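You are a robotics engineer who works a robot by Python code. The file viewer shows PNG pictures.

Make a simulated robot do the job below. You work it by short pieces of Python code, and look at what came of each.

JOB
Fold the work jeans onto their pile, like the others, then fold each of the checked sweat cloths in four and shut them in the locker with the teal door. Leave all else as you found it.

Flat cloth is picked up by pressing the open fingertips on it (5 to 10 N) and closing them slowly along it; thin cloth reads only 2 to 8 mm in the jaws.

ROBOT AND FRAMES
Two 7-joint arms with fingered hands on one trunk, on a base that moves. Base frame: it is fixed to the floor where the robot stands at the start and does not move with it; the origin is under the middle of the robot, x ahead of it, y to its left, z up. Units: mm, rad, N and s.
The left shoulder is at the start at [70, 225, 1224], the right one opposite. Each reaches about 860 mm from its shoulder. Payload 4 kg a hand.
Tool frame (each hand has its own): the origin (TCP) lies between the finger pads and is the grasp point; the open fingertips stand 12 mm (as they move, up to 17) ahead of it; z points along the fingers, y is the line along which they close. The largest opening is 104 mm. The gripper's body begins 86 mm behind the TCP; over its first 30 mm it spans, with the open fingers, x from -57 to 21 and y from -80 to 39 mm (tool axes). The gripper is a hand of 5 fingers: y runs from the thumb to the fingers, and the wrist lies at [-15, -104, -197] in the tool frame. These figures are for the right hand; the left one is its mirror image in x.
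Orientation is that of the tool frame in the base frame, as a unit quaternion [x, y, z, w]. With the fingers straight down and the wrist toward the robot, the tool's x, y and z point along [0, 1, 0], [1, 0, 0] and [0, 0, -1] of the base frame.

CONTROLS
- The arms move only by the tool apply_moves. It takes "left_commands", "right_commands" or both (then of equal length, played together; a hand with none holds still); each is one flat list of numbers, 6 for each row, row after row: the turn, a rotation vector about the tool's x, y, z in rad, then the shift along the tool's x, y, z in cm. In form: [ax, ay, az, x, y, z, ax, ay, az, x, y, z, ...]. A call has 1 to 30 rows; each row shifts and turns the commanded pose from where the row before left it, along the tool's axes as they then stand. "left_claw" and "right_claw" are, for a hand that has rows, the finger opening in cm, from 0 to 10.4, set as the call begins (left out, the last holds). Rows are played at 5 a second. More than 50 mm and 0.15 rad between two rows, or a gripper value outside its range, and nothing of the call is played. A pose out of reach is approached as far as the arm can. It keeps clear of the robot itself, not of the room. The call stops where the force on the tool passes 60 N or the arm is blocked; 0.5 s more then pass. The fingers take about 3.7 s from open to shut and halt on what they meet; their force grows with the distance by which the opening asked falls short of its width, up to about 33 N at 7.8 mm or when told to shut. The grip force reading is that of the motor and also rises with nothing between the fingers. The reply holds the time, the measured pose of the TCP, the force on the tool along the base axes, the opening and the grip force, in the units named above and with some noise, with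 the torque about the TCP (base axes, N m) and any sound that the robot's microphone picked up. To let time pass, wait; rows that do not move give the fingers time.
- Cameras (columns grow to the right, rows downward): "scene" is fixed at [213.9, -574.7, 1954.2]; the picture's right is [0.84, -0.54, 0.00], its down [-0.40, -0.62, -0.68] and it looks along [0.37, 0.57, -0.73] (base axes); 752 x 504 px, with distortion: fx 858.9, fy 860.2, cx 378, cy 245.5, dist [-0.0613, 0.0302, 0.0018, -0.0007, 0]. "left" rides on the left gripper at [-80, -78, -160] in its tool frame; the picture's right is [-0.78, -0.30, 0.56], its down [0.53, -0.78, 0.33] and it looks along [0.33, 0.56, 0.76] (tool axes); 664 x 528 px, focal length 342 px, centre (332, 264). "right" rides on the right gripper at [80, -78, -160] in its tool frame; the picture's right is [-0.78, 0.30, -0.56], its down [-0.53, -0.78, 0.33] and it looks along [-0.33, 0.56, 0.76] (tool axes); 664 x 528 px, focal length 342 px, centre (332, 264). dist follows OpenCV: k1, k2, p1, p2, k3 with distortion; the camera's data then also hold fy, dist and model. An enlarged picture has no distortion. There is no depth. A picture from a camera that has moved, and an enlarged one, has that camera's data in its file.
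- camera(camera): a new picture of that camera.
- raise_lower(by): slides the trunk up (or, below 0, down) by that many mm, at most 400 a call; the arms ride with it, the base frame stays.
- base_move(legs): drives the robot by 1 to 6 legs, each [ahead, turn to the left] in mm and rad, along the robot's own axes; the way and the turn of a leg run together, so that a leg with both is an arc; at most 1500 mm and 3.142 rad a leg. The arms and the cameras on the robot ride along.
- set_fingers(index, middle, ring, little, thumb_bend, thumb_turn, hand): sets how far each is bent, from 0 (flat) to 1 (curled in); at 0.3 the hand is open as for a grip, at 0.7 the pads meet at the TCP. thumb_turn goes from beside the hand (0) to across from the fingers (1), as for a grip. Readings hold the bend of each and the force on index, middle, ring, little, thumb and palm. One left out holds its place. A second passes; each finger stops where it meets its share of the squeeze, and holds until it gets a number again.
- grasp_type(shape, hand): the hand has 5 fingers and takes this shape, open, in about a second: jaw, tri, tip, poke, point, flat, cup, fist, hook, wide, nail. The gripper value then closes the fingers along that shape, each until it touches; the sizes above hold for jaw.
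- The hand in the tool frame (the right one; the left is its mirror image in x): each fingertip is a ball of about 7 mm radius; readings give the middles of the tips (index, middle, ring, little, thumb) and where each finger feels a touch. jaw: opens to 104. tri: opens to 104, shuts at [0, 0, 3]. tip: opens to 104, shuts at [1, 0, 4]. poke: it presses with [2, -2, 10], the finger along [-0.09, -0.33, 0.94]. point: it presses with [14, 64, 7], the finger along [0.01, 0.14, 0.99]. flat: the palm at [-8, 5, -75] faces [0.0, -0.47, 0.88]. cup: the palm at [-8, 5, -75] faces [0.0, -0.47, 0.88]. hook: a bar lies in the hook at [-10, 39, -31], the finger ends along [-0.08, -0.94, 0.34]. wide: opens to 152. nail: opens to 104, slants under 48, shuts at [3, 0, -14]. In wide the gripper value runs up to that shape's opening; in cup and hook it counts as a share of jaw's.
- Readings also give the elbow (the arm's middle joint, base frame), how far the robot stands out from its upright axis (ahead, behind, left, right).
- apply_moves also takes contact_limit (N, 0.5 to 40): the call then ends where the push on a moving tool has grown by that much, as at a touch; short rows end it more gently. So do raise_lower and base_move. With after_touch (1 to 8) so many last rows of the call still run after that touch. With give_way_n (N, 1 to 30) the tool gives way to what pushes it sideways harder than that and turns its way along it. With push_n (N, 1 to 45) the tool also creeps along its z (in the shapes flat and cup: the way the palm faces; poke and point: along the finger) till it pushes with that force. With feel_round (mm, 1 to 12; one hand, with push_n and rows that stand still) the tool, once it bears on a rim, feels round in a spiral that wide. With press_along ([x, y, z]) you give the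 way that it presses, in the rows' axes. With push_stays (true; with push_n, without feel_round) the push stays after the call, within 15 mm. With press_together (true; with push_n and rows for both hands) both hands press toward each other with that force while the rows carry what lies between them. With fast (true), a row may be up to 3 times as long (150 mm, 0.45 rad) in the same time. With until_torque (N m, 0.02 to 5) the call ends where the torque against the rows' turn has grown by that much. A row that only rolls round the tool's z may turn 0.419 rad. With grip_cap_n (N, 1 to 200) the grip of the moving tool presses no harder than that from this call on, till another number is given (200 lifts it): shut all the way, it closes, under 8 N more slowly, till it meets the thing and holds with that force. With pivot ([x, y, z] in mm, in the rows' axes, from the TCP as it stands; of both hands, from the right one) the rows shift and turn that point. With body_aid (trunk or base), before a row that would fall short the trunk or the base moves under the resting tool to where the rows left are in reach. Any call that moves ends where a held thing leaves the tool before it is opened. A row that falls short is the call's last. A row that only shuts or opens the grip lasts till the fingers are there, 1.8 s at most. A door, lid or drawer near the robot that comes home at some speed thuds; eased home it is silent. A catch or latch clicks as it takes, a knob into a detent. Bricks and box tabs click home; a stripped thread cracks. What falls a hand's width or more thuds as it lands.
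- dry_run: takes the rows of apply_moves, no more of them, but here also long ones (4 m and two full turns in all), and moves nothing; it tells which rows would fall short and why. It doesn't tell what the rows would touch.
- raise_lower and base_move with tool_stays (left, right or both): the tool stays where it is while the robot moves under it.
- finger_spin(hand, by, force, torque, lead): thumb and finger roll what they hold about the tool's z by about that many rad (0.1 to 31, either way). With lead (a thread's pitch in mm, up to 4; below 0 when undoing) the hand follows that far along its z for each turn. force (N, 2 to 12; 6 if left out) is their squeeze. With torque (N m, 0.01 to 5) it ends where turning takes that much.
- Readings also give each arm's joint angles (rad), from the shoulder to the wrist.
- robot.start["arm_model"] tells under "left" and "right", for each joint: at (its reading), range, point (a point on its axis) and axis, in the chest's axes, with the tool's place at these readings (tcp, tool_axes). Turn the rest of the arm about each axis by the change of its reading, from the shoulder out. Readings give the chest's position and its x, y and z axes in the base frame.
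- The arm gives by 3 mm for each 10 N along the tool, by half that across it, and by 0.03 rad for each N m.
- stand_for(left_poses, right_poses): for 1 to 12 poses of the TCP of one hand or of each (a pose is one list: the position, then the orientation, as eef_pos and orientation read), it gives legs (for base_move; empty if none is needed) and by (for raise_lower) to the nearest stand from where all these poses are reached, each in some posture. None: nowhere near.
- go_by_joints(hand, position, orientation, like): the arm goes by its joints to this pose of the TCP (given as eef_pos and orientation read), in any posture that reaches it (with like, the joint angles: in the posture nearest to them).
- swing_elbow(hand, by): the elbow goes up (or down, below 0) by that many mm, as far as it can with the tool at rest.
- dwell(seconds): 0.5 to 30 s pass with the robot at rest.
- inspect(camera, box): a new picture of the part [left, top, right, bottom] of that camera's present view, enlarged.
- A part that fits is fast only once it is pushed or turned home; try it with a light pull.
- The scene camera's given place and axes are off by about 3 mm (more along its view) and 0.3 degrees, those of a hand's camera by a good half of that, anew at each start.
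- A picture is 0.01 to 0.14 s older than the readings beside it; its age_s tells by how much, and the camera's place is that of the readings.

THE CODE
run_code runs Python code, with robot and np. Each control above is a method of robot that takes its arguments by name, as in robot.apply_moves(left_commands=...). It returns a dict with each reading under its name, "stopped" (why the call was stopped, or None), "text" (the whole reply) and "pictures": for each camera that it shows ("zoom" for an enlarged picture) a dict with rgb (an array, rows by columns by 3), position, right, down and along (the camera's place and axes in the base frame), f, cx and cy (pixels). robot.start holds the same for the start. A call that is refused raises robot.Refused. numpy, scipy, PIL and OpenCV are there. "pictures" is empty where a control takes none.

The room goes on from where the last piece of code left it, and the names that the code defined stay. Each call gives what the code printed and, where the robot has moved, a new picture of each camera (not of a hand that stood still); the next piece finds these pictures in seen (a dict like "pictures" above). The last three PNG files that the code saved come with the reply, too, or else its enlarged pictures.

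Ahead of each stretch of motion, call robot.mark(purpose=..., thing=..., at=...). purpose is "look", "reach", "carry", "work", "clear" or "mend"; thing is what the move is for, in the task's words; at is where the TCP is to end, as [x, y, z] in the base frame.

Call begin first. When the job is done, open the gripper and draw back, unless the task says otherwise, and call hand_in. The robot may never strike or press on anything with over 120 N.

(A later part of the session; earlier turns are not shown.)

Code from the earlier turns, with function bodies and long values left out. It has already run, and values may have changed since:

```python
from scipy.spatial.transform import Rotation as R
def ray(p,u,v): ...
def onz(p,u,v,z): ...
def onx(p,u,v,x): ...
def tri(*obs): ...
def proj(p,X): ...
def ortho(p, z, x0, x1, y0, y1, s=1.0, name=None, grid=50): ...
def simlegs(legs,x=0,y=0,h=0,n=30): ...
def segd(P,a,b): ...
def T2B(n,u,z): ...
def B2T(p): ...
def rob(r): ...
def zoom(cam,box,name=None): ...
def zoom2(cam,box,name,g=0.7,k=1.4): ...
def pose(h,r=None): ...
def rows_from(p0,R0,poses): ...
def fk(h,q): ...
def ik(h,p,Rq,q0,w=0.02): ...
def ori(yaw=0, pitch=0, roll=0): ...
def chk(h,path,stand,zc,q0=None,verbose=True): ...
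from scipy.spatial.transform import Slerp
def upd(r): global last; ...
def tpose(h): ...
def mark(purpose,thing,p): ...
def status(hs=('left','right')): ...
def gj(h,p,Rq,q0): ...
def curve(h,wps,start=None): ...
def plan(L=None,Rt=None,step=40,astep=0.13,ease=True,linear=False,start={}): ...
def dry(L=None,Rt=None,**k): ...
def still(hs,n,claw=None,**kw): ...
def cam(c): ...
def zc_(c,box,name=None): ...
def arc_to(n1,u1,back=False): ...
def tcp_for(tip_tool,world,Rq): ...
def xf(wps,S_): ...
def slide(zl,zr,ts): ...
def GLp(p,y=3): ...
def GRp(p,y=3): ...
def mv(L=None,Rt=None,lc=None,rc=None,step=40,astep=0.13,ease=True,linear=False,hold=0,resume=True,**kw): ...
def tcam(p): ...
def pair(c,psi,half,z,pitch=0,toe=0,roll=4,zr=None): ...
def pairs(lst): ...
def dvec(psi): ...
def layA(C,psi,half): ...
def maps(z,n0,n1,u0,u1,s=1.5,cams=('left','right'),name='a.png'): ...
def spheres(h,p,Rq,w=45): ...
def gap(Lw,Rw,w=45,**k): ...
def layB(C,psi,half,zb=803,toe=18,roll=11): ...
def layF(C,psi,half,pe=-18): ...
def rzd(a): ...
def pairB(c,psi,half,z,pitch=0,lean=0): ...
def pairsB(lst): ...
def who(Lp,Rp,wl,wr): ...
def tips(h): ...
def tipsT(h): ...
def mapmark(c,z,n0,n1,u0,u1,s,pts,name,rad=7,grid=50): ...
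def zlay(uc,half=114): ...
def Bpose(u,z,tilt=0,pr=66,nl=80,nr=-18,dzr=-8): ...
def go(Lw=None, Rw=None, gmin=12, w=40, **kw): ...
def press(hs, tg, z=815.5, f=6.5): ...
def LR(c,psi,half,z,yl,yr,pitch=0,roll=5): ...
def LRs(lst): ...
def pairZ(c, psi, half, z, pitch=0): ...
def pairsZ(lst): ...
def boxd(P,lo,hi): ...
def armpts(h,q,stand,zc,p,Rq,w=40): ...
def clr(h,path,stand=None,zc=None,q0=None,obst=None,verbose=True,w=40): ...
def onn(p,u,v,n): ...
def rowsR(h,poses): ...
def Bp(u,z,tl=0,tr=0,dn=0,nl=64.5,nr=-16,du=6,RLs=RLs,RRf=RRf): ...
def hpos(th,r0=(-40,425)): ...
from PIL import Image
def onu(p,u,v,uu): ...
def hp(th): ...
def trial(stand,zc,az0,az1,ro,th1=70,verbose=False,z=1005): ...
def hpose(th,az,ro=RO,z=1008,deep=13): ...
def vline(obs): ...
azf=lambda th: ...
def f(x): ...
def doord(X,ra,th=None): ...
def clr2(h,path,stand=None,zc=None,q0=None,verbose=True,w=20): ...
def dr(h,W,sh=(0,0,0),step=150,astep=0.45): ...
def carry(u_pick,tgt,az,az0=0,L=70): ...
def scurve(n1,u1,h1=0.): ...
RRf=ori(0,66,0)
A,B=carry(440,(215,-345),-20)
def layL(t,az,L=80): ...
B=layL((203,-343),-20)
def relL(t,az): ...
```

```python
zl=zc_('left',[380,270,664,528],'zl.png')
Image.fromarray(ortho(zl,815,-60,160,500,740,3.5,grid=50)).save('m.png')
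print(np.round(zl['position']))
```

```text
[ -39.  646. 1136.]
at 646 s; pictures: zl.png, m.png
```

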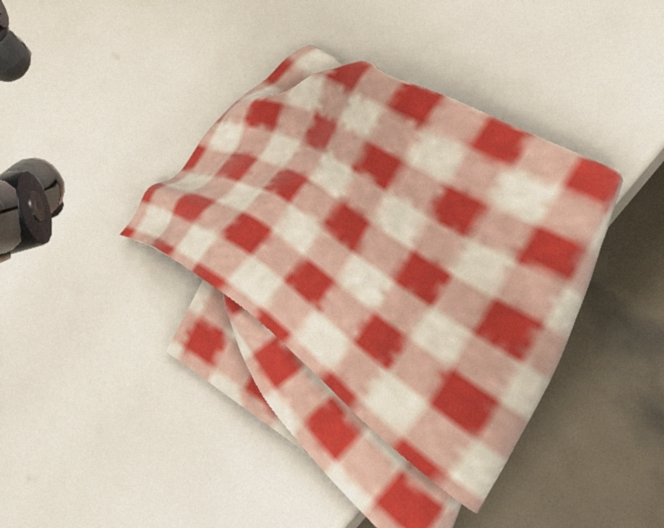

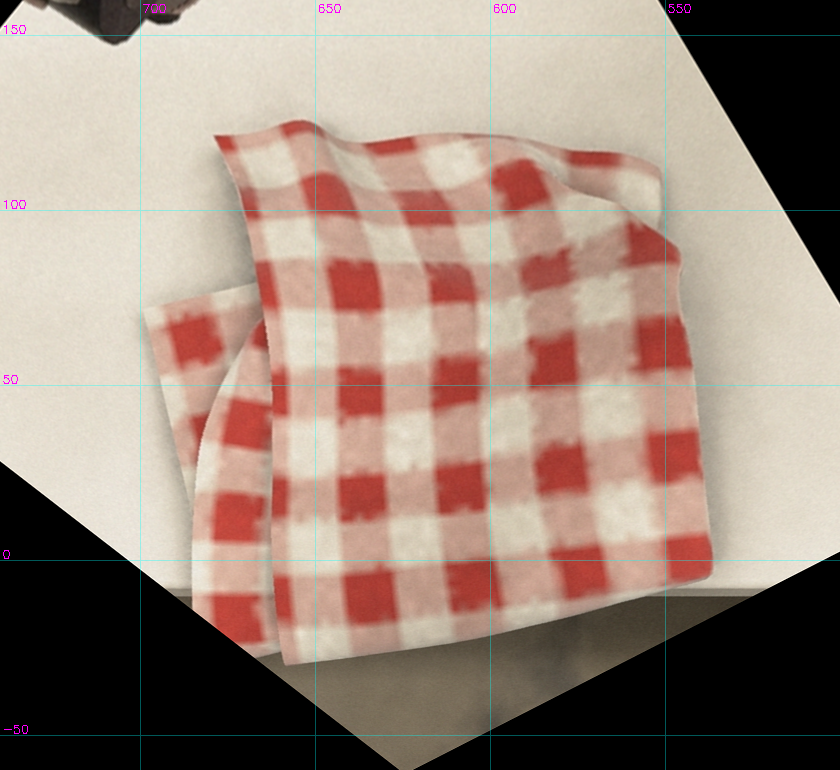

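```python
BACK=[((150,-322,868),ori(-20,42,0)),((60,-250,900),ori(-21,60,0)),((-45,-135,895),ori(-20,72,0)),((-75,10,870),ori(-14,74,0)),((-70,200,830),ori(-5,70,0)),((-82,370,795),ori(0,66,0))]
q,o=clr2('right',plan(None,BACK,step=70,astep=0.25,ease=False)['right'][1],w=50)
RLr=ori(12,0,-4)
PR=np.array([52,603.])
pl0,Rl0=tpose('left');sl=Slerp([0,1],R.concatenate([Rl0,RLr]));pl1=np.r_[PR,858]
Lw=[(pl0+(pl1-pl0)*t,sl(t)) for t in (0.05,0.2,0.4,0.6,0.8,1)]
print(dr('right',BACK,step=60,astep=0.3),dr('left',Lw+[((*PR,820),RLr),((26,598,835),RLr),((26,410,820),ori(0,0,-4))],step=60,astep=0.3))
print(gap([((26,410,820),ori(0,0,-4))],[BACK[-1]],50))
```

```text
[ 138. -314.  877.] 0.0 0.0 [ 0.83  1.56 -1.4   1.61 -0.78 -0.58  2.47] elb [-329. -252. 1109.] wall 112 floor 41 door 40 table 197
[  89. -276.  896.] 0.0 0.0 [ 0.78  1.66 -1.5   1.85 -0.92 -0.92  2.55] elb [-354. -252. 1129.] wall 102 floor 58 door 31 table 165
[  41. -233.  900.] 0.0 0.0 [ 0.71  1.68 -1.6   2.02 -1.04 -1.25  2.56] elb [-360. -252. 1134.] wall 114 floor 60 door 29 table 145
[  -7. -189.  898.] 0.0 0.0 [ 0.63  1.66 -1.7   2.15 -1.16 -1.53  2.52] elb [-357. -252. 1129.] wall 133 floor 66 door 30 table 154
[ -44. -136.  895.] 0.0 0.0 [ 0.55  1.55 -1.78  2.22 -1.31 -1.79  2.39] elb [-340. -252. 1099.] wall 105 floor 84 door 37 table 144
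[-63. -75. 887.] 0.0 0.0 [ 0.49  1.42 -1.82  2.28 -1.44 -1.89  2.21] elb [-321. -245. 1058.] wall 71 floor 94 door 49 table 100
[-74. -12. 874.] 0.0 0.0 [ 0.45  1.23 -1.85  2.28 -1.56 -1.95  2.02] elb [-299. -227. 1004.] wall 71 floor 98 door 74 table 74
[-74.  52. 862.] 0.0 0.0 [ 0.43  1.04 -1.85  2.26 -1.61 -1.94  1.86] elb [-278. -197.  953.] wall 90 floor 116 door 109 table 69
[-72. 116. 848.] 0.0 0.0 [ 0.42  0.85 -1.84  2.22 -1.61 -1.91  1.74] elb [-260. -158.  909.] wall 126 floor 147 door 152 table 64
[-70. 179. 834.] 0.0 0.0 [ 0.41  0.67 -1.83  2.14 -1.59 -1.88  1.65] elb [-245. -112.  872.] wall 172 floor 185 door 200 table 61
[-71. 243. 821.] 0.0 0.0 [ 0.4   0.49 -1.82  2.03 -1.56 -1.85  1.59] elb [-238.  -59.  843.] wall 199 floor 201 door 252 table 60
[-75. 307. 808.] 0.0 0.0 [ 0.37  0.31 -1.81  1.9  -1.53 -1.83  1.56] elb [-237.   -4.  822.] wall 197 floor 198 door 305 table 54
[-82. 370. 795.] 0.0 0.0 [ 0.34  0.14 -1.8   1.74 -1.49 -1.8   1.56] elb [-242.   52.  811.] wall 212 floor 212 door 346 table 54
(14, ['every row is in reach']) (7, ['every row is in reach'])
50
at 646 s; pictures: scene
```

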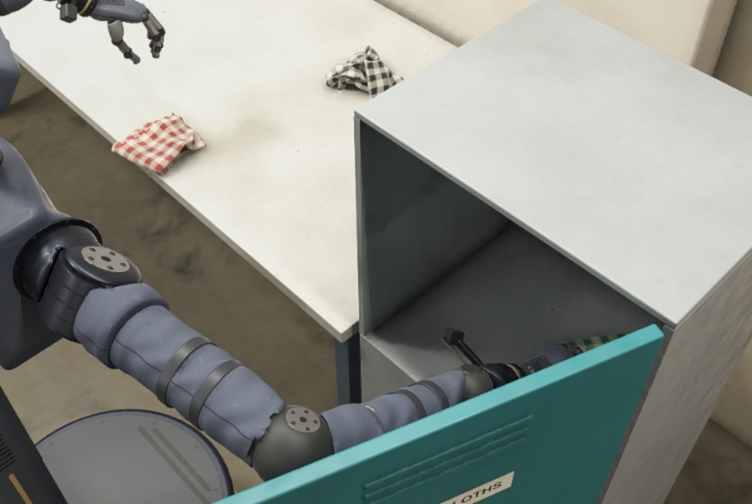

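```python
mark('reach','red checked sweat cloth',(*PR,858))
r=go(Lw,BACK,lc=30,rc=54,step=42)
status()
zs=zc_('scene',[90,90,230,190],'zs.png')
```

```text
t 651.5 stopped None rob [-418.882  302.993    0.   ] zc 1123.3
  left [ 52.  602.9 857.5] y [ 0.98  0.21 -0.  ] z [ 0.01 -0.07 -1.  ] F [-0.  -2.1  1.8] w 30.9 gf 0.1 [0.0, 0.0, 0.0, 0.0, 0.0, 0.1] q [ 1.04  1.31 -1.24  2.25  0.76 -1.21  1.28] elb [-259.  845. 1076.]
  right [-84.5 370.  798.9] y [ 0.41 -0.    0.91] z [ 0.91 -0.   -0.41] F [ 1.4 -1.6 -1.8] w 53.0 gf 0.0 [0.0, 0.0, 0.0, 0.0, 0.0, 0.1] q [ 0.14  0.17 -1.59  1.76 -1.65 -1.6   1.55] elb [-302.   45.  798.]
at 651 s; pictures: scene, right, left, zs.png
```

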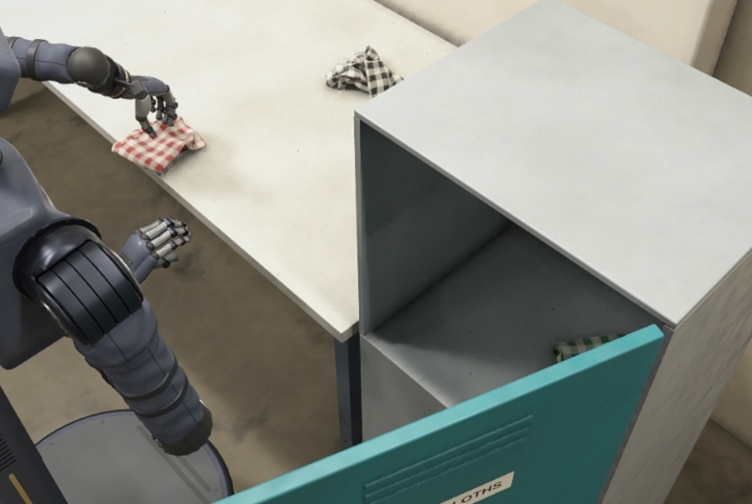

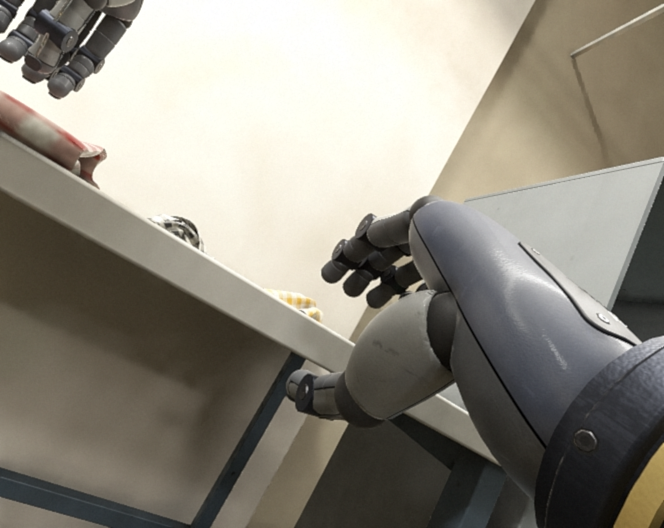

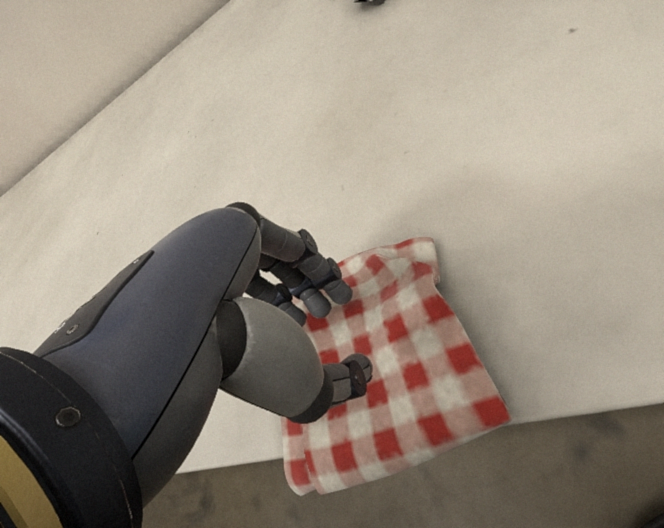

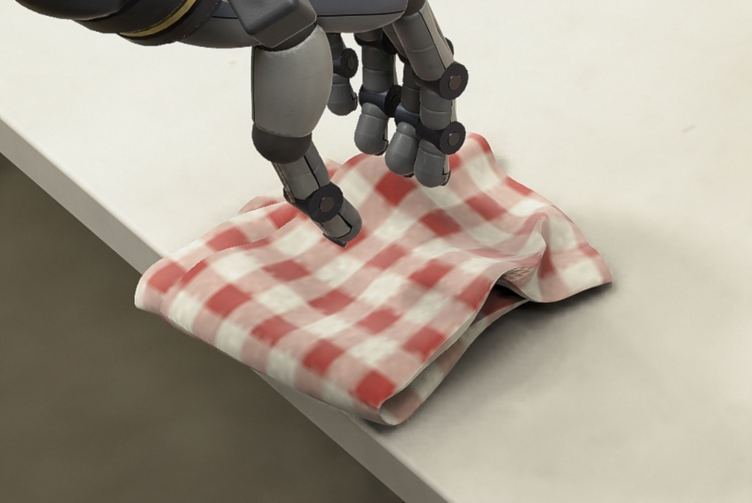

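```python
mark('work','red checked sweat cloth',(*PR,820))
r=go([((*PR,834),RLr)],None,step=14)
r=press(['left'],{'left':(PR,RLr)},z=821,f=6)
status(['left'])
r=still(['left'],7,claw=0,push_n=6);status(['left'])
zs=zc_('scene',[90,90,230,190],'zs.png')
```

```text
t 654.0 stopped None rob [-418.882  302.993    0.   ] zc 1123.3
  left [ 52.8 603.  814.8] y [0.98 0.21 0.  ] z [ 0.02 -0.06 -1.  ] F [ 0.2 -0.4  3.5] w 31.1 gf 0.2 [0.1, 0.0, 0.1, 0.0, 0.1, 0.0] q [ 0.95  1.27 -1.28  2.2   0.63 -1.14  1.33] elb [-255.  841. 1061.]
t 657.5 stopped None rob [-418.882  302.993    0.   ] zc 1123.3
  left [ 52.8 602.8 815.3] y [0.98 0.21 0.01] z [ 0.02 -0.06 -1.  ] F [ 1.3 -1.9  6.1] w 0.0 gf 32.7 [0.0, 0.0, 0.1, 0.0, 0.0, 0.0] q [ 0.95  1.27 -1.28  2.2   0.63 -1.14  1.33] elb [-255.  841. 1061.]
at 658 s; pictures: scene, left, zs.png
```

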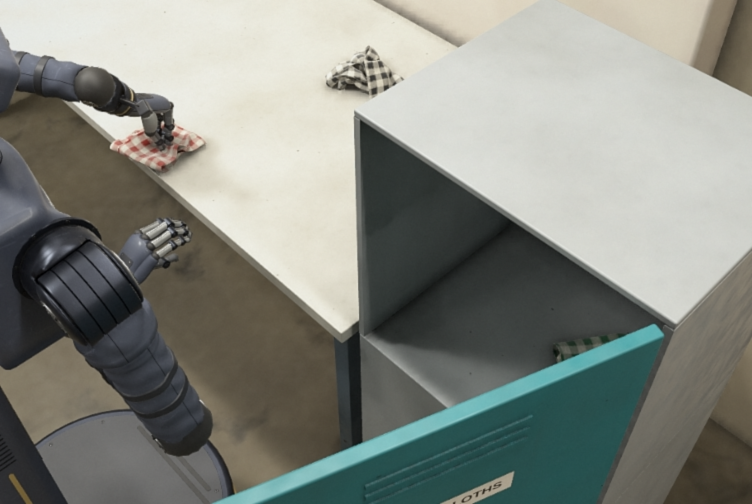

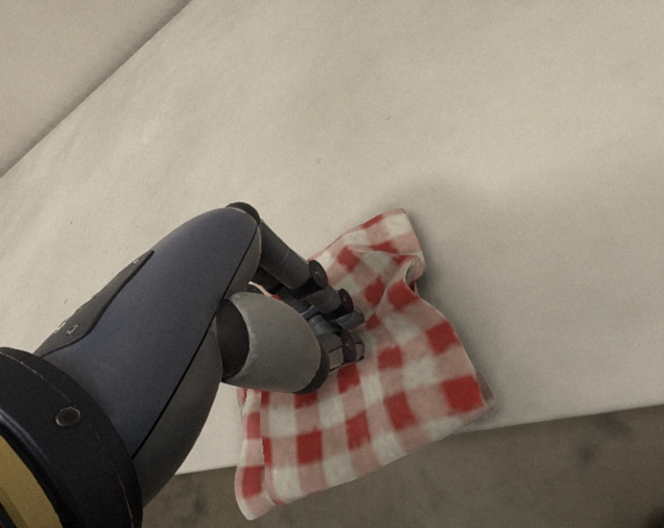

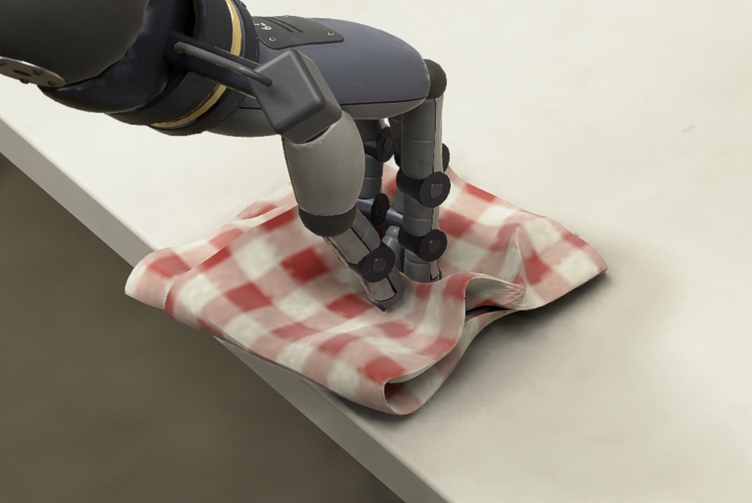

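```python
d12=np.array([np.cos(np.radians(12)),np.sin(np.radians(12))])
r=go([((*(PR-2*d12),829),RLr),((*(PR-14*d12),836),RLr),((*(PR-28*d12),835),RLr)],None,step=8)
status(['left'])
zs=zc_('scene',[90,90,230,190],'zs.png')
zl=zc_('left',[200,190,520,528],'zl.png')
zr=zc_('right',[0,20,180,220],'zr.png')
```

```text
t 659.2 stopped None rob [-418.882  302.993    0.   ] zc 1123.2
  left [ 24.6 597.1 832.2] y [ 0.98  0.21 -0.01] z [ 0.01 -0.07 -1.  ] F [ 2.  -1.   1.3] w 0.0 gf 33.1 [0.0, 0.1, 0.0, 0.1, 0.0, 0.0] q [ 0.95  1.33 -1.26  2.32  0.66 -1.19  1.36] elb [-270.  847. 1072.]
at 660 s; pictures: scene, left, zs.png, zl.png, zr.png
```

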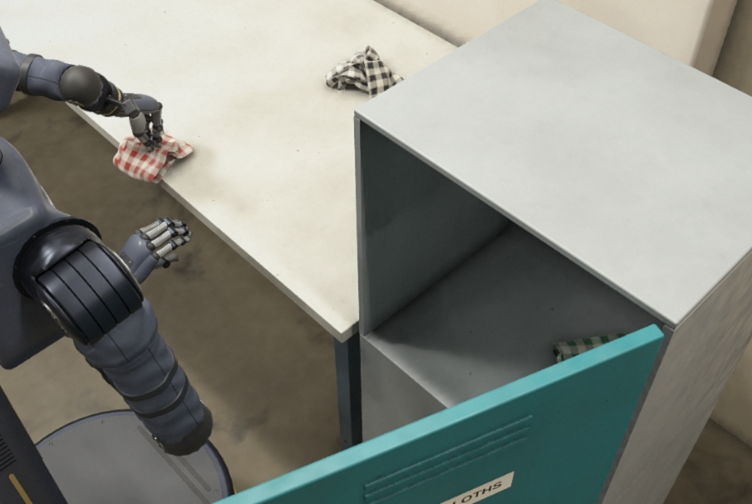

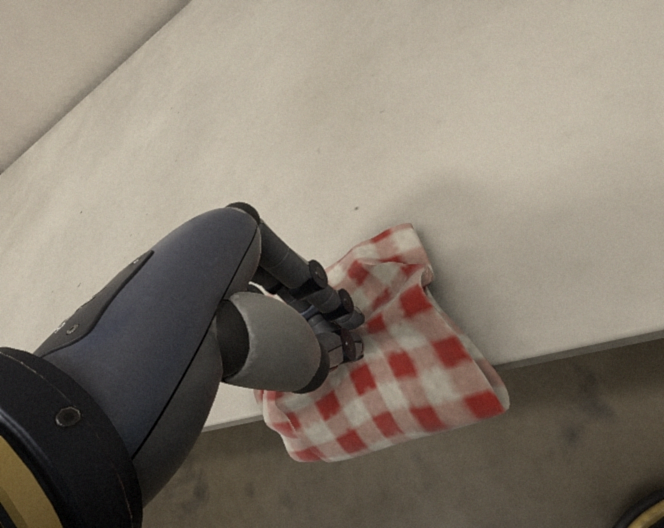

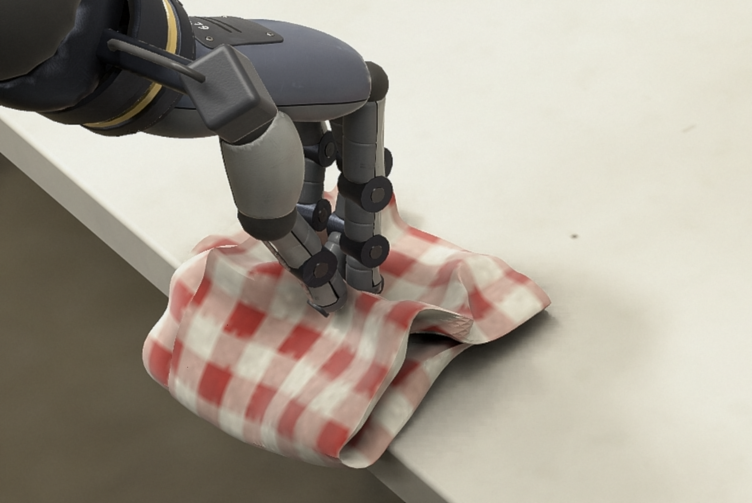

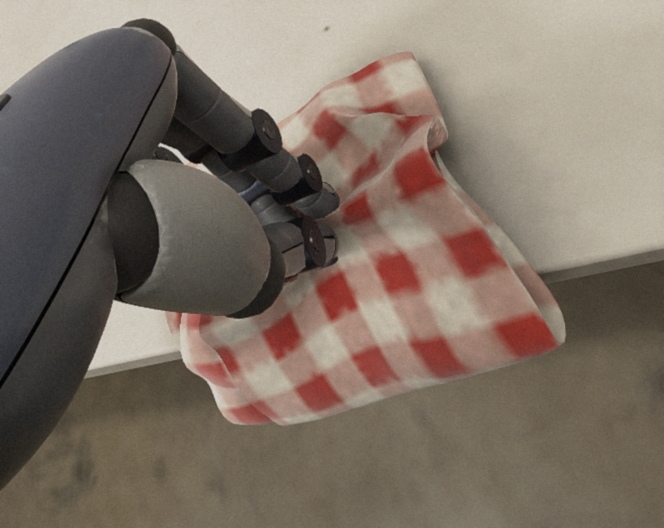

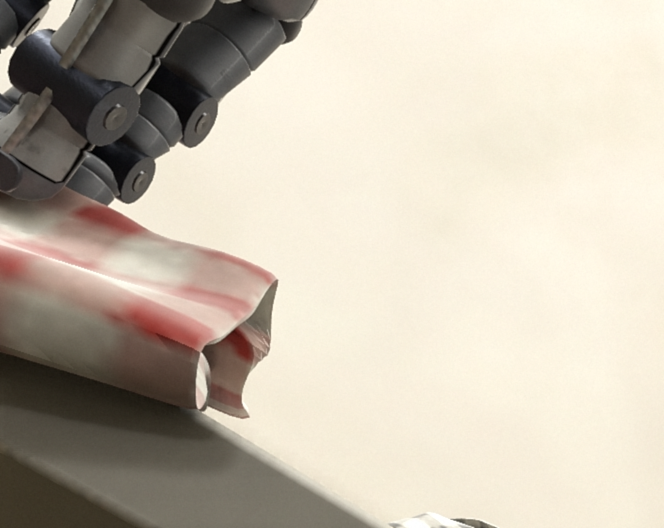

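```python
UC=291
W=[((62,570,831),ori(6,0,-4)),((108,420,829),ori(-35,0,-4)),((122,260,828),ori(-78,0,-4)),((122,200,826),ori(-90,0,-4))]
mark('mend','red checked sweat cloth',W[-1][0])
r=go(W,None,step=26)
status(['left'])
maps(812,-30,260,60,400,s=2.2,cams=('scene','left'),name='m.png')
```

```text
t 663.6 stopped None rob [-418.882  302.993    0.   ] zc 1123.5
  left [122.9 200.7 825.9] y [ 0. -1. -0.] z [-0.07  0.   -1.  ] F [-0.9  0.1 -1.6] w 0.0 gf 32.8 [0.0, 0.1, 0.1, 0.0, 0.0, 0.0] q [ 1.24  0.12 -1.35  1.14  1.64 -1.1  -0.66] elb [ -36.  552. 1022.]
at 664 s; pictures: scene, left, m.png
```

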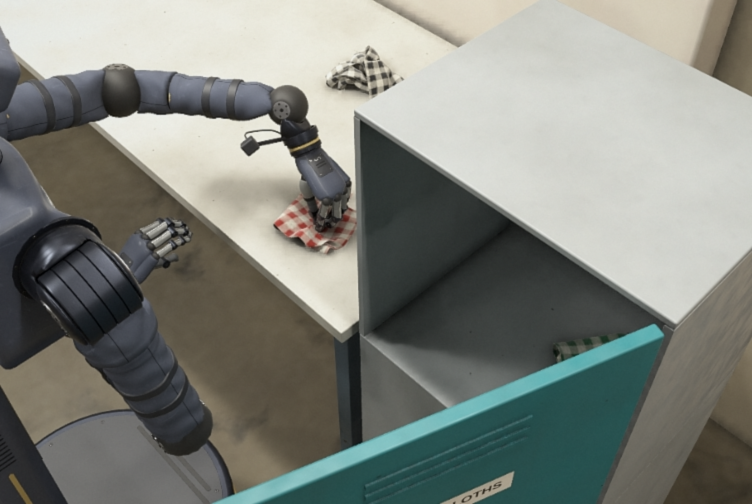

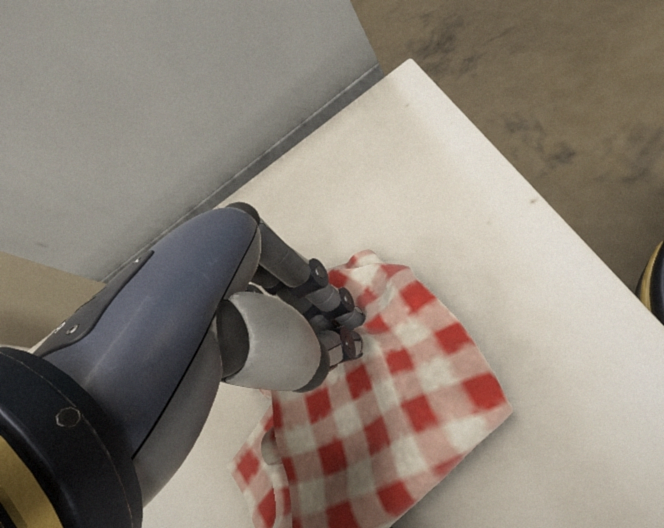

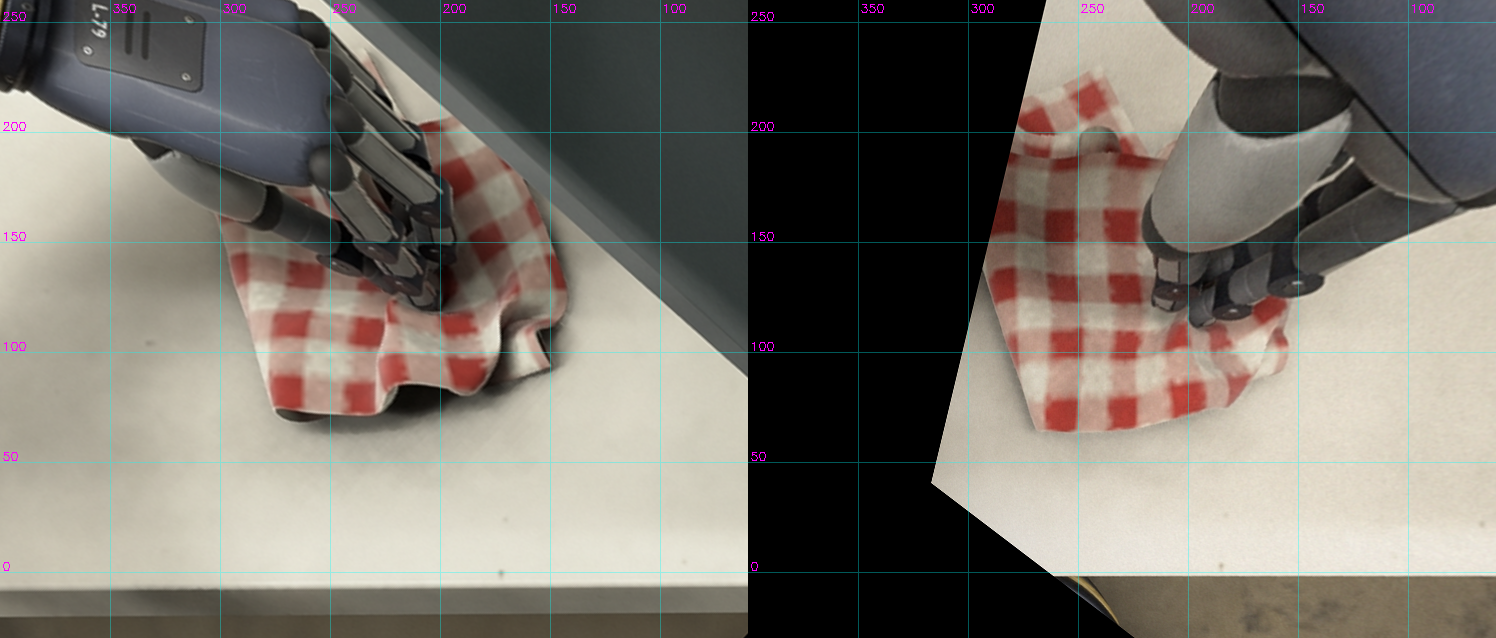

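```python
RL9=ori(-90,0,-4)
r=mv([((122,199,820),RL9)],None,step=6,lc=34,hold=4)
r=go([((118,195,840),RL9),((100,178,862),RL9)],None,step=18)
status(['left'])
zs=zc_('scene',[255,170,375,270],'zs.png')
maps(812,20,260,100,340,s=3.2,cams=('scene','left'),name='m.png')
```

```text
t 666.1 stopped None rob [-418.882  302.993    0.   ] zc 1123.5
  left [ 99.4 178.2 862.1] y [-0.   -1.    0.01] z [-0.06 -0.01 -1.  ] F [ 1.   0.4 -0.5] w 33.5 gf 0.1 [0.0, 0.1, 0.0, 0.0, 0.0, 0.0] q [ 1.29  0.11 -1.34  1.25  1.61 -1.12 -0.53] elb [ -33.  549. 1035.]
at 666 s; pictures: scene, left, zs.png, m.png
```

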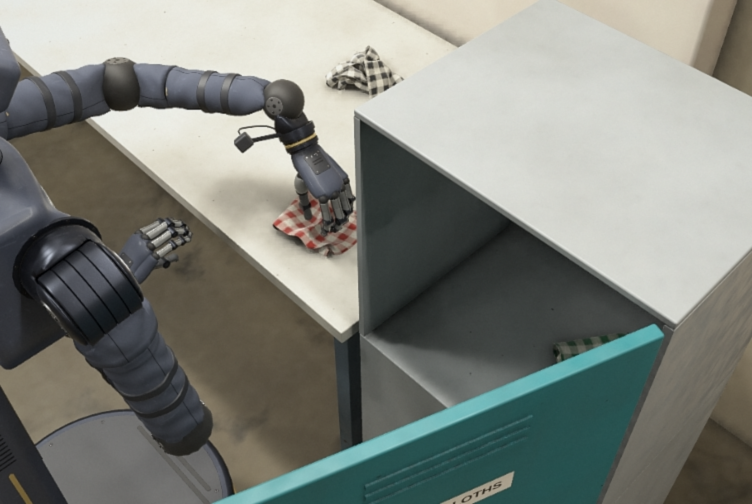

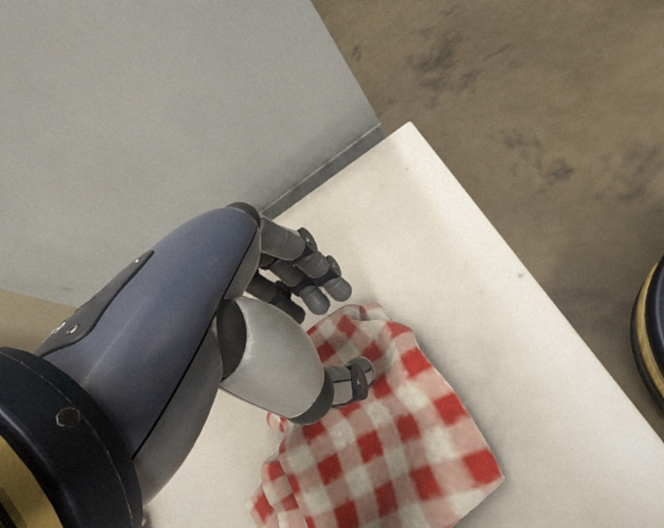

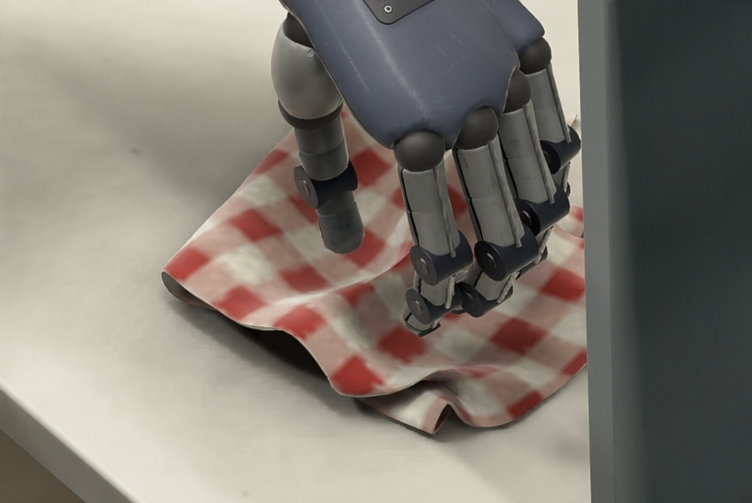

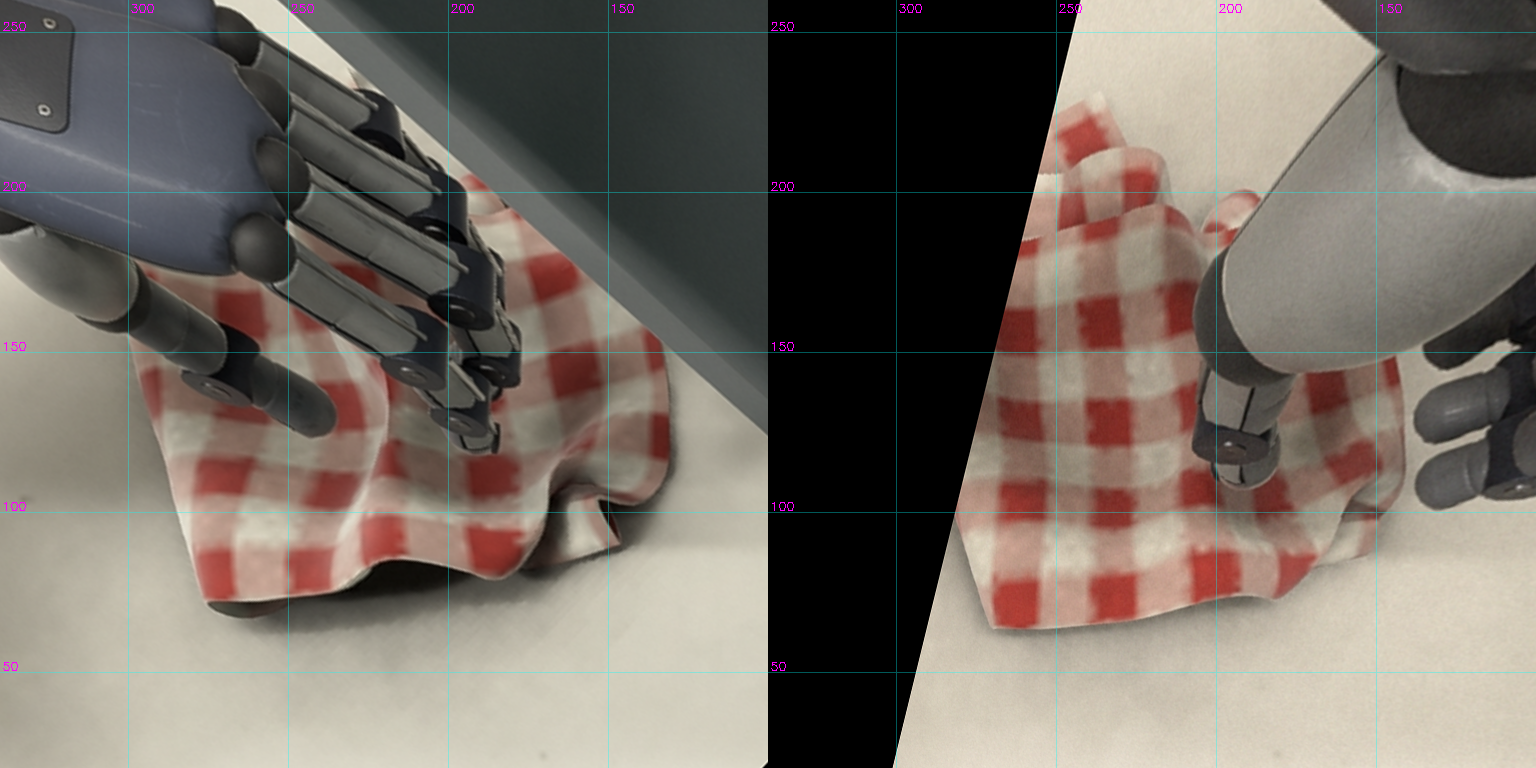

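```python
PC=np.array([100,159.])
mark('mend','red checked sweat cloth',(*PC,815))
r=go([((*PC,836),RL9)],None,step=16,lc=30)
r=press(['left'],{'left':(PC,RL9)},z=816,f=6)
r=still(['left'],7,claw=0,push_n=6);status(['left'])
r=go([((100,165,845),RL9),((100,190,885),ori(-90,0,-4))],None,step=18)
zs=zc_('scene',[255,150,375,270],'zs.png')
```

```text
t 672.4 stopped None rob [-418.882  302.993    0.   ] zc 1123.0
  left [ 99.3 158.8 814.5] y [ 0. -1.  0.] z [-0.07 -0.   -1.  ] F [ 2.1 -0.8  6. ] w 0.0 gf 33.4 [0.0, 0.1, 0.1, 0.1, 0.1, 0.1] q [ 1.23  0.04 -1.39  1.15  1.59 -1.05 -0.58] elb [ -38.  526. 1016.]
at 674 s; pictures: scene, left, zs.png
```

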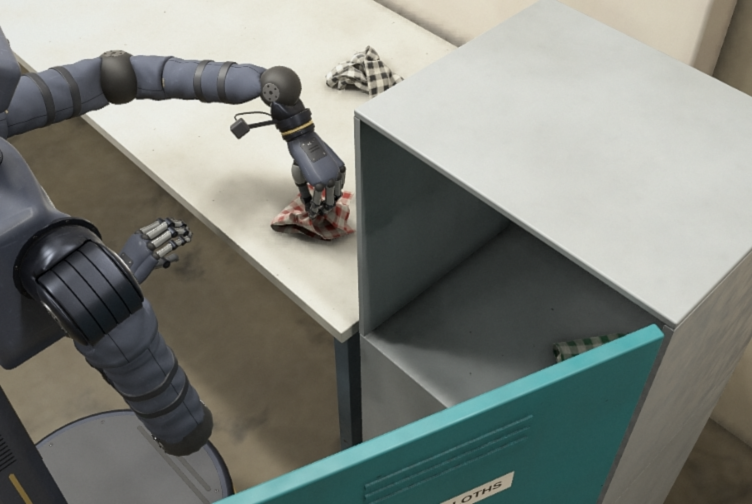

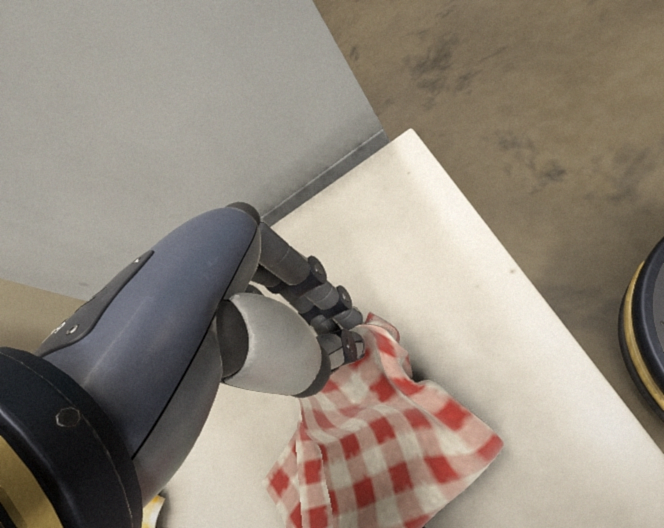

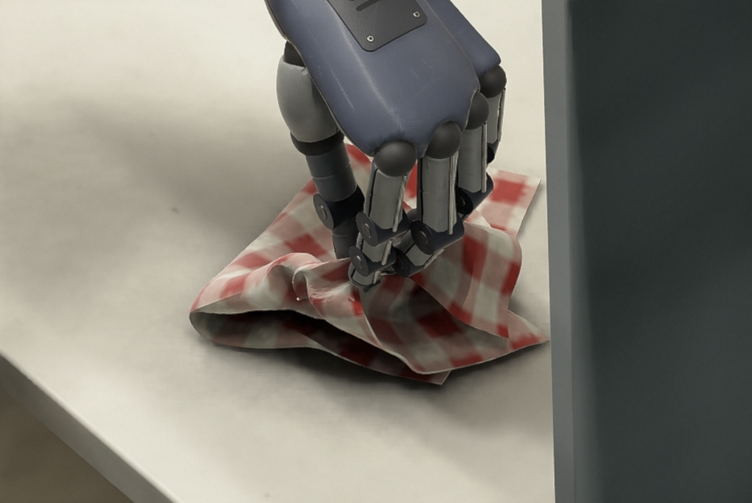

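```python
W=[((98,225,950),ori(-90,-3,-4)),((95,290,992),ori(-88,-8,-4)),((92,370,950),ori(-84,-14,-4)),((90,425,880),ori(-80,-18,-4)),((90,452,834),ori(-78,-18,-4))]
mark('mend','red checked sweat cloth',W[-1][0])
r=go(W,None,step=24)
status(['left'])
zs=zc_('scene',[180,110,370,270],'zs.png')
maps(808,-20,280,130,500,s=2.4,cams=('scene','left'),name='m.png')
```

```text
t 678.1 stopped None rob [-418.882  302.993    0.   ] zc 1123.2
  left [ 88.9 452.5 833.2] y [ 0.2  -0.93 -0.31] z [-0.13  0.28 -0.95] F [ 0.6 -0.3  2.1] w 0.0 gf 33.2 [0.0, 0.1, 0.1, 0.0, 0.0, 0.0] q [ 1.3   0.7  -1.4   1.64  1.56 -1.3  -0.44] elb [ -96.  731. 1055.]
at 679 s; pictures: scene, left, zs.png, m.png
```

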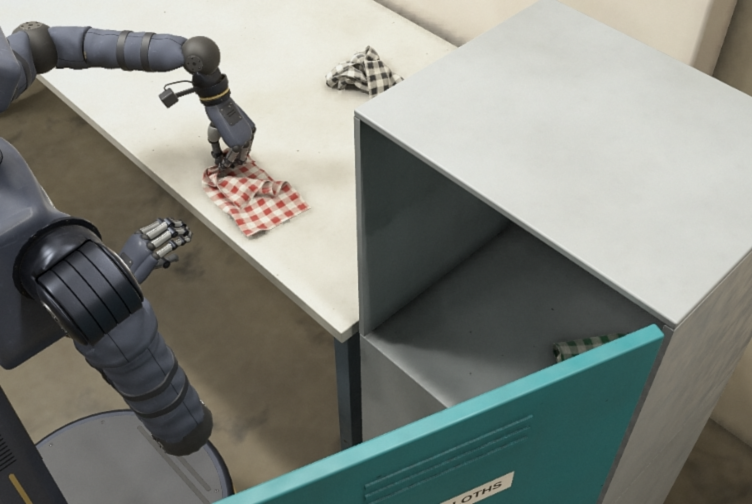

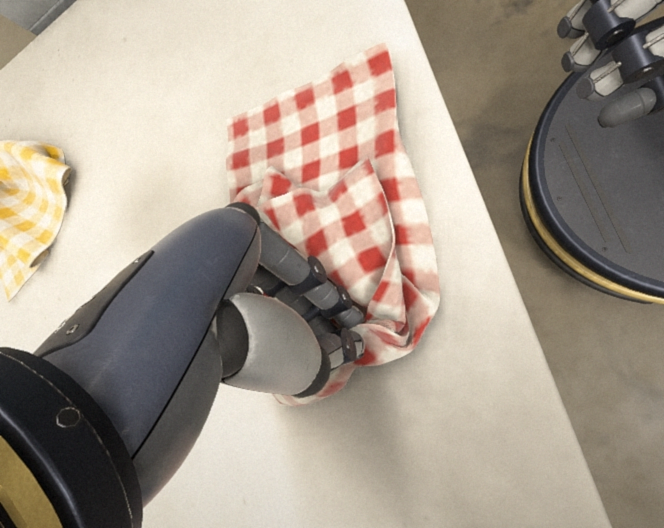

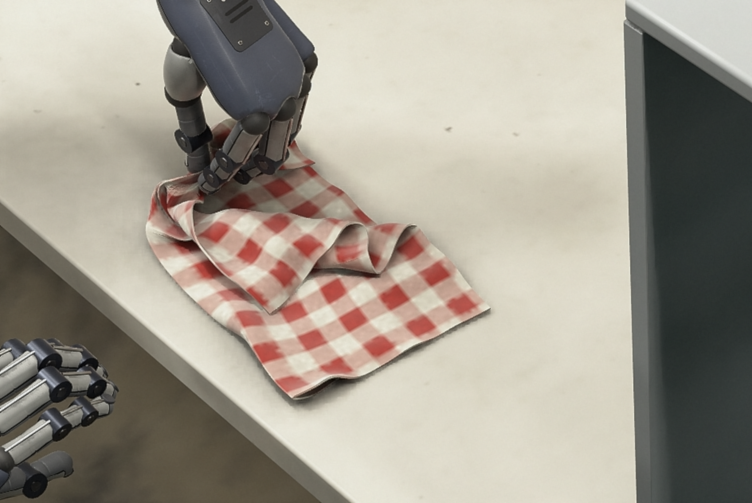

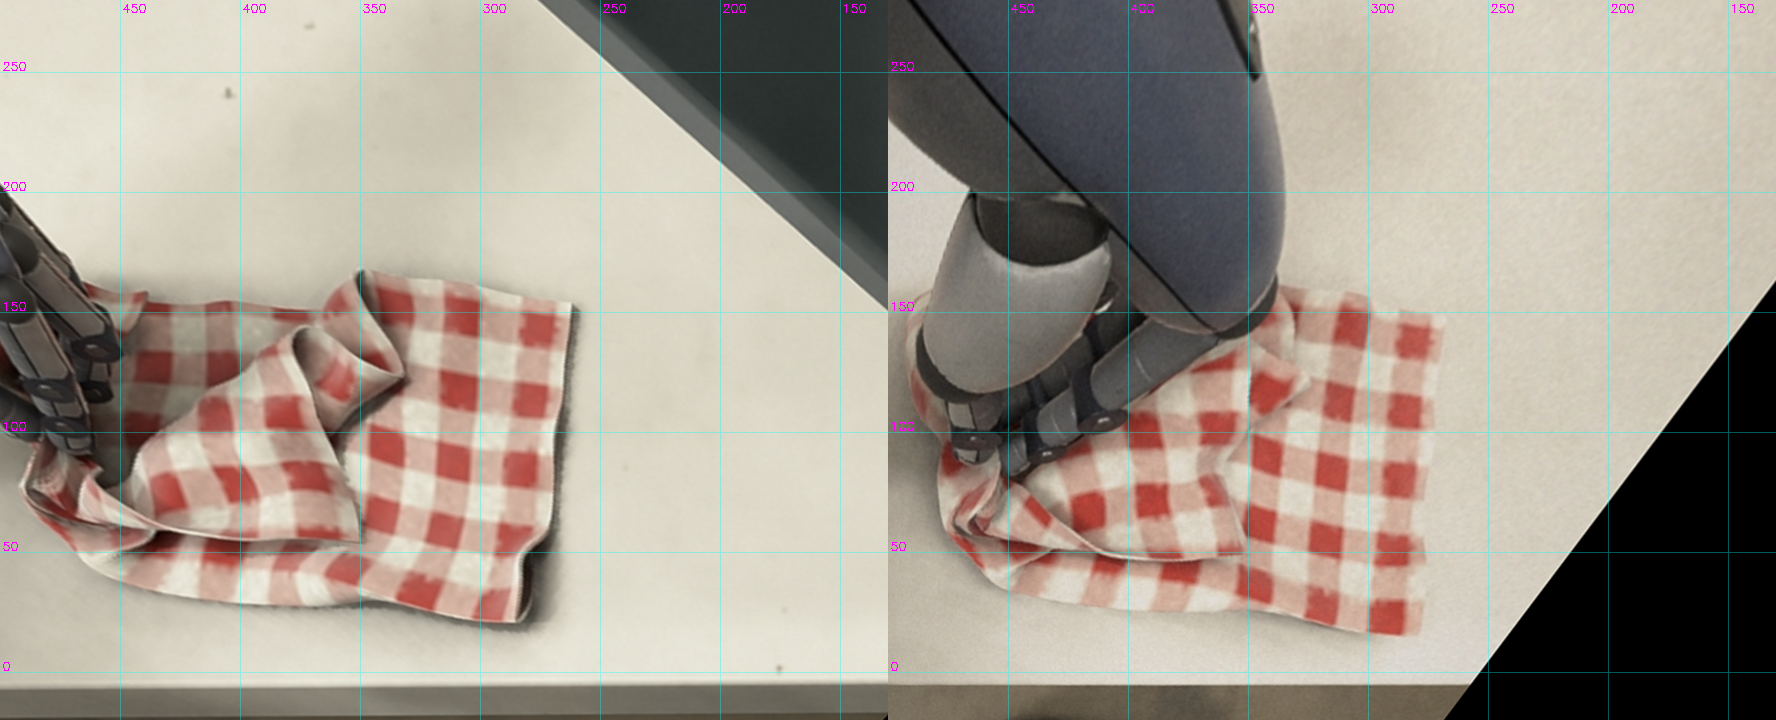

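```python
UP=304
mark('mend','red checked sweat cloth',(-17,UP,808))
r=go(None,[((-45,335,797),RRf),((0,UP+2,796),RRf),((20,UP,791),RRf)],step=22)
status(['right']);print(tipsT('right').round())
zr=zc_('right',[180,180,440,440],'zr.png')
zl=zc_('left',[300,20,520,260],'zl.png')
```

```text
t 680.3 stopped None rob [-418.882  302.993    0.   ] zc 1123.4
  right [ 20.6 304.6 790.8] y [ 0.41 -0.    0.91] z [ 0.91  0.   -0.41] F [ 0.5 -0.9 -0.5] w 53.0 gf 0.1 [0.0, 0.0, 0.0, 0.0, 0.1, 0.0] q [ 0.3   0.35 -1.45  1.79 -1.47 -1.45  1.69] elb [-253.  -13.  821.]
[[ 38. 310. 821.]
 [ 39. 293. 820.]
 [ 34. 276. 822.]
 [ 24. 262. 830.]
 [  8. 306. 758.]]
at 680 s; pictures: scene, right, zr.png, zl.png
```

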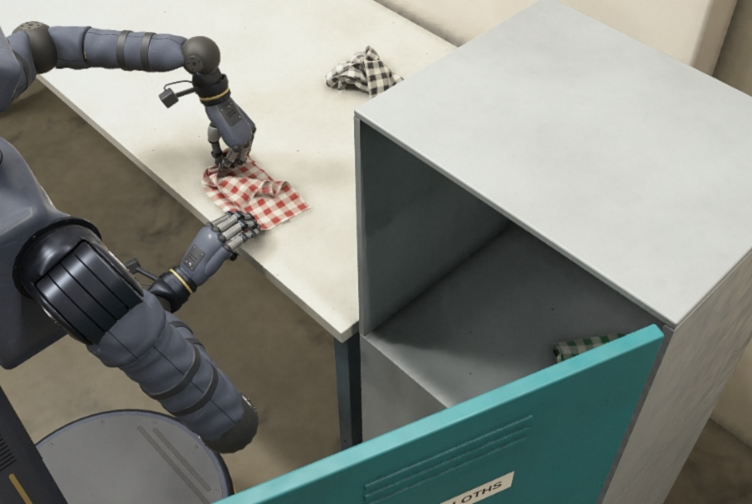

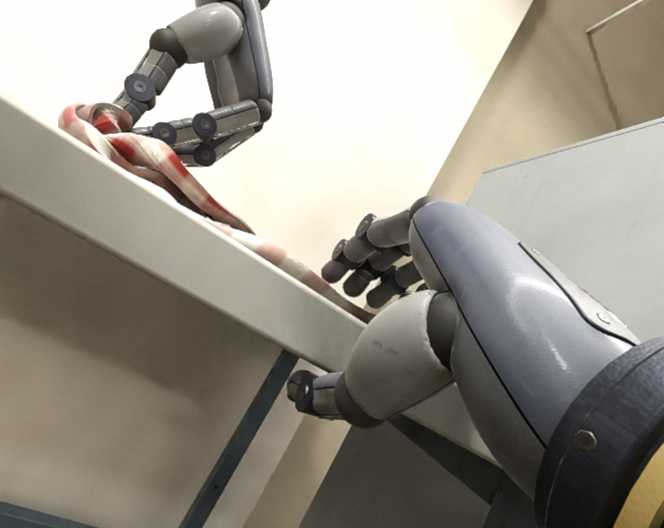

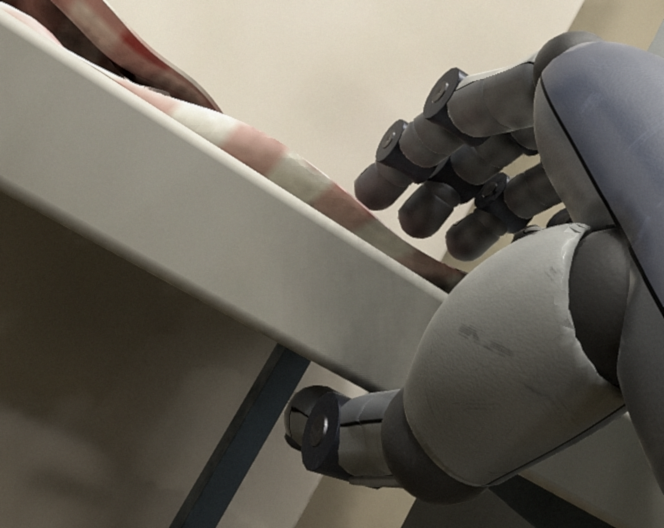

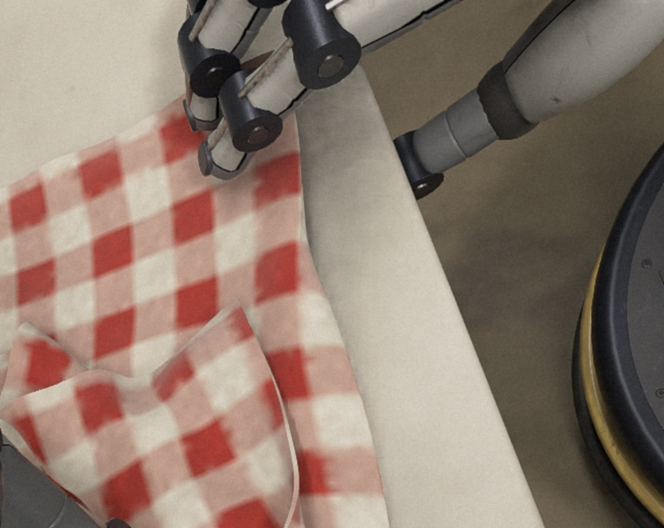

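```python
path=[((20,UP,786),RRf),((19.5,UP,782),RRf),((19,UP,780.5),RRf)]+[((19-36*t,UP,780.5),RRf) for t in (0.1,0.3,0.55,0.8,1)]
r=upd(robot.apply_moves(right_commands=rowsR('right',path)))
status(['right']);print(tipsT('right').round())
zr=zc_('right',[180,180,440,440],'zr.png')
zl=zc_('left',[300,20,520,260],'zl.png')
```

```text
t 682.3 stopped None rob [-418.882  302.993    0.   ] zc 1123.4
  right [-17.  303.9 780.2] y [0.4  0.01 0.92] z [ 0.92  0.01 -0.4 ] F [ 1.6 -0.6 -1.3] w 53.0 gf 0.0 [0.0, 0.1, 0.0, 0.0, 0.0, 0.0] q [ 0.23  0.36 -1.49  1.8  -1.55 -1.49  1.7 ] elb [-275.  -17.  816.]
[[  0. 310. 810.]
 [  1. 293. 810.]
 [ -4. 276. 812.]
 [-13. 261. 820.]
 [-29. 305. 747.]]
at 683 s; pictures: scene, right, zr.png, zl.png
```

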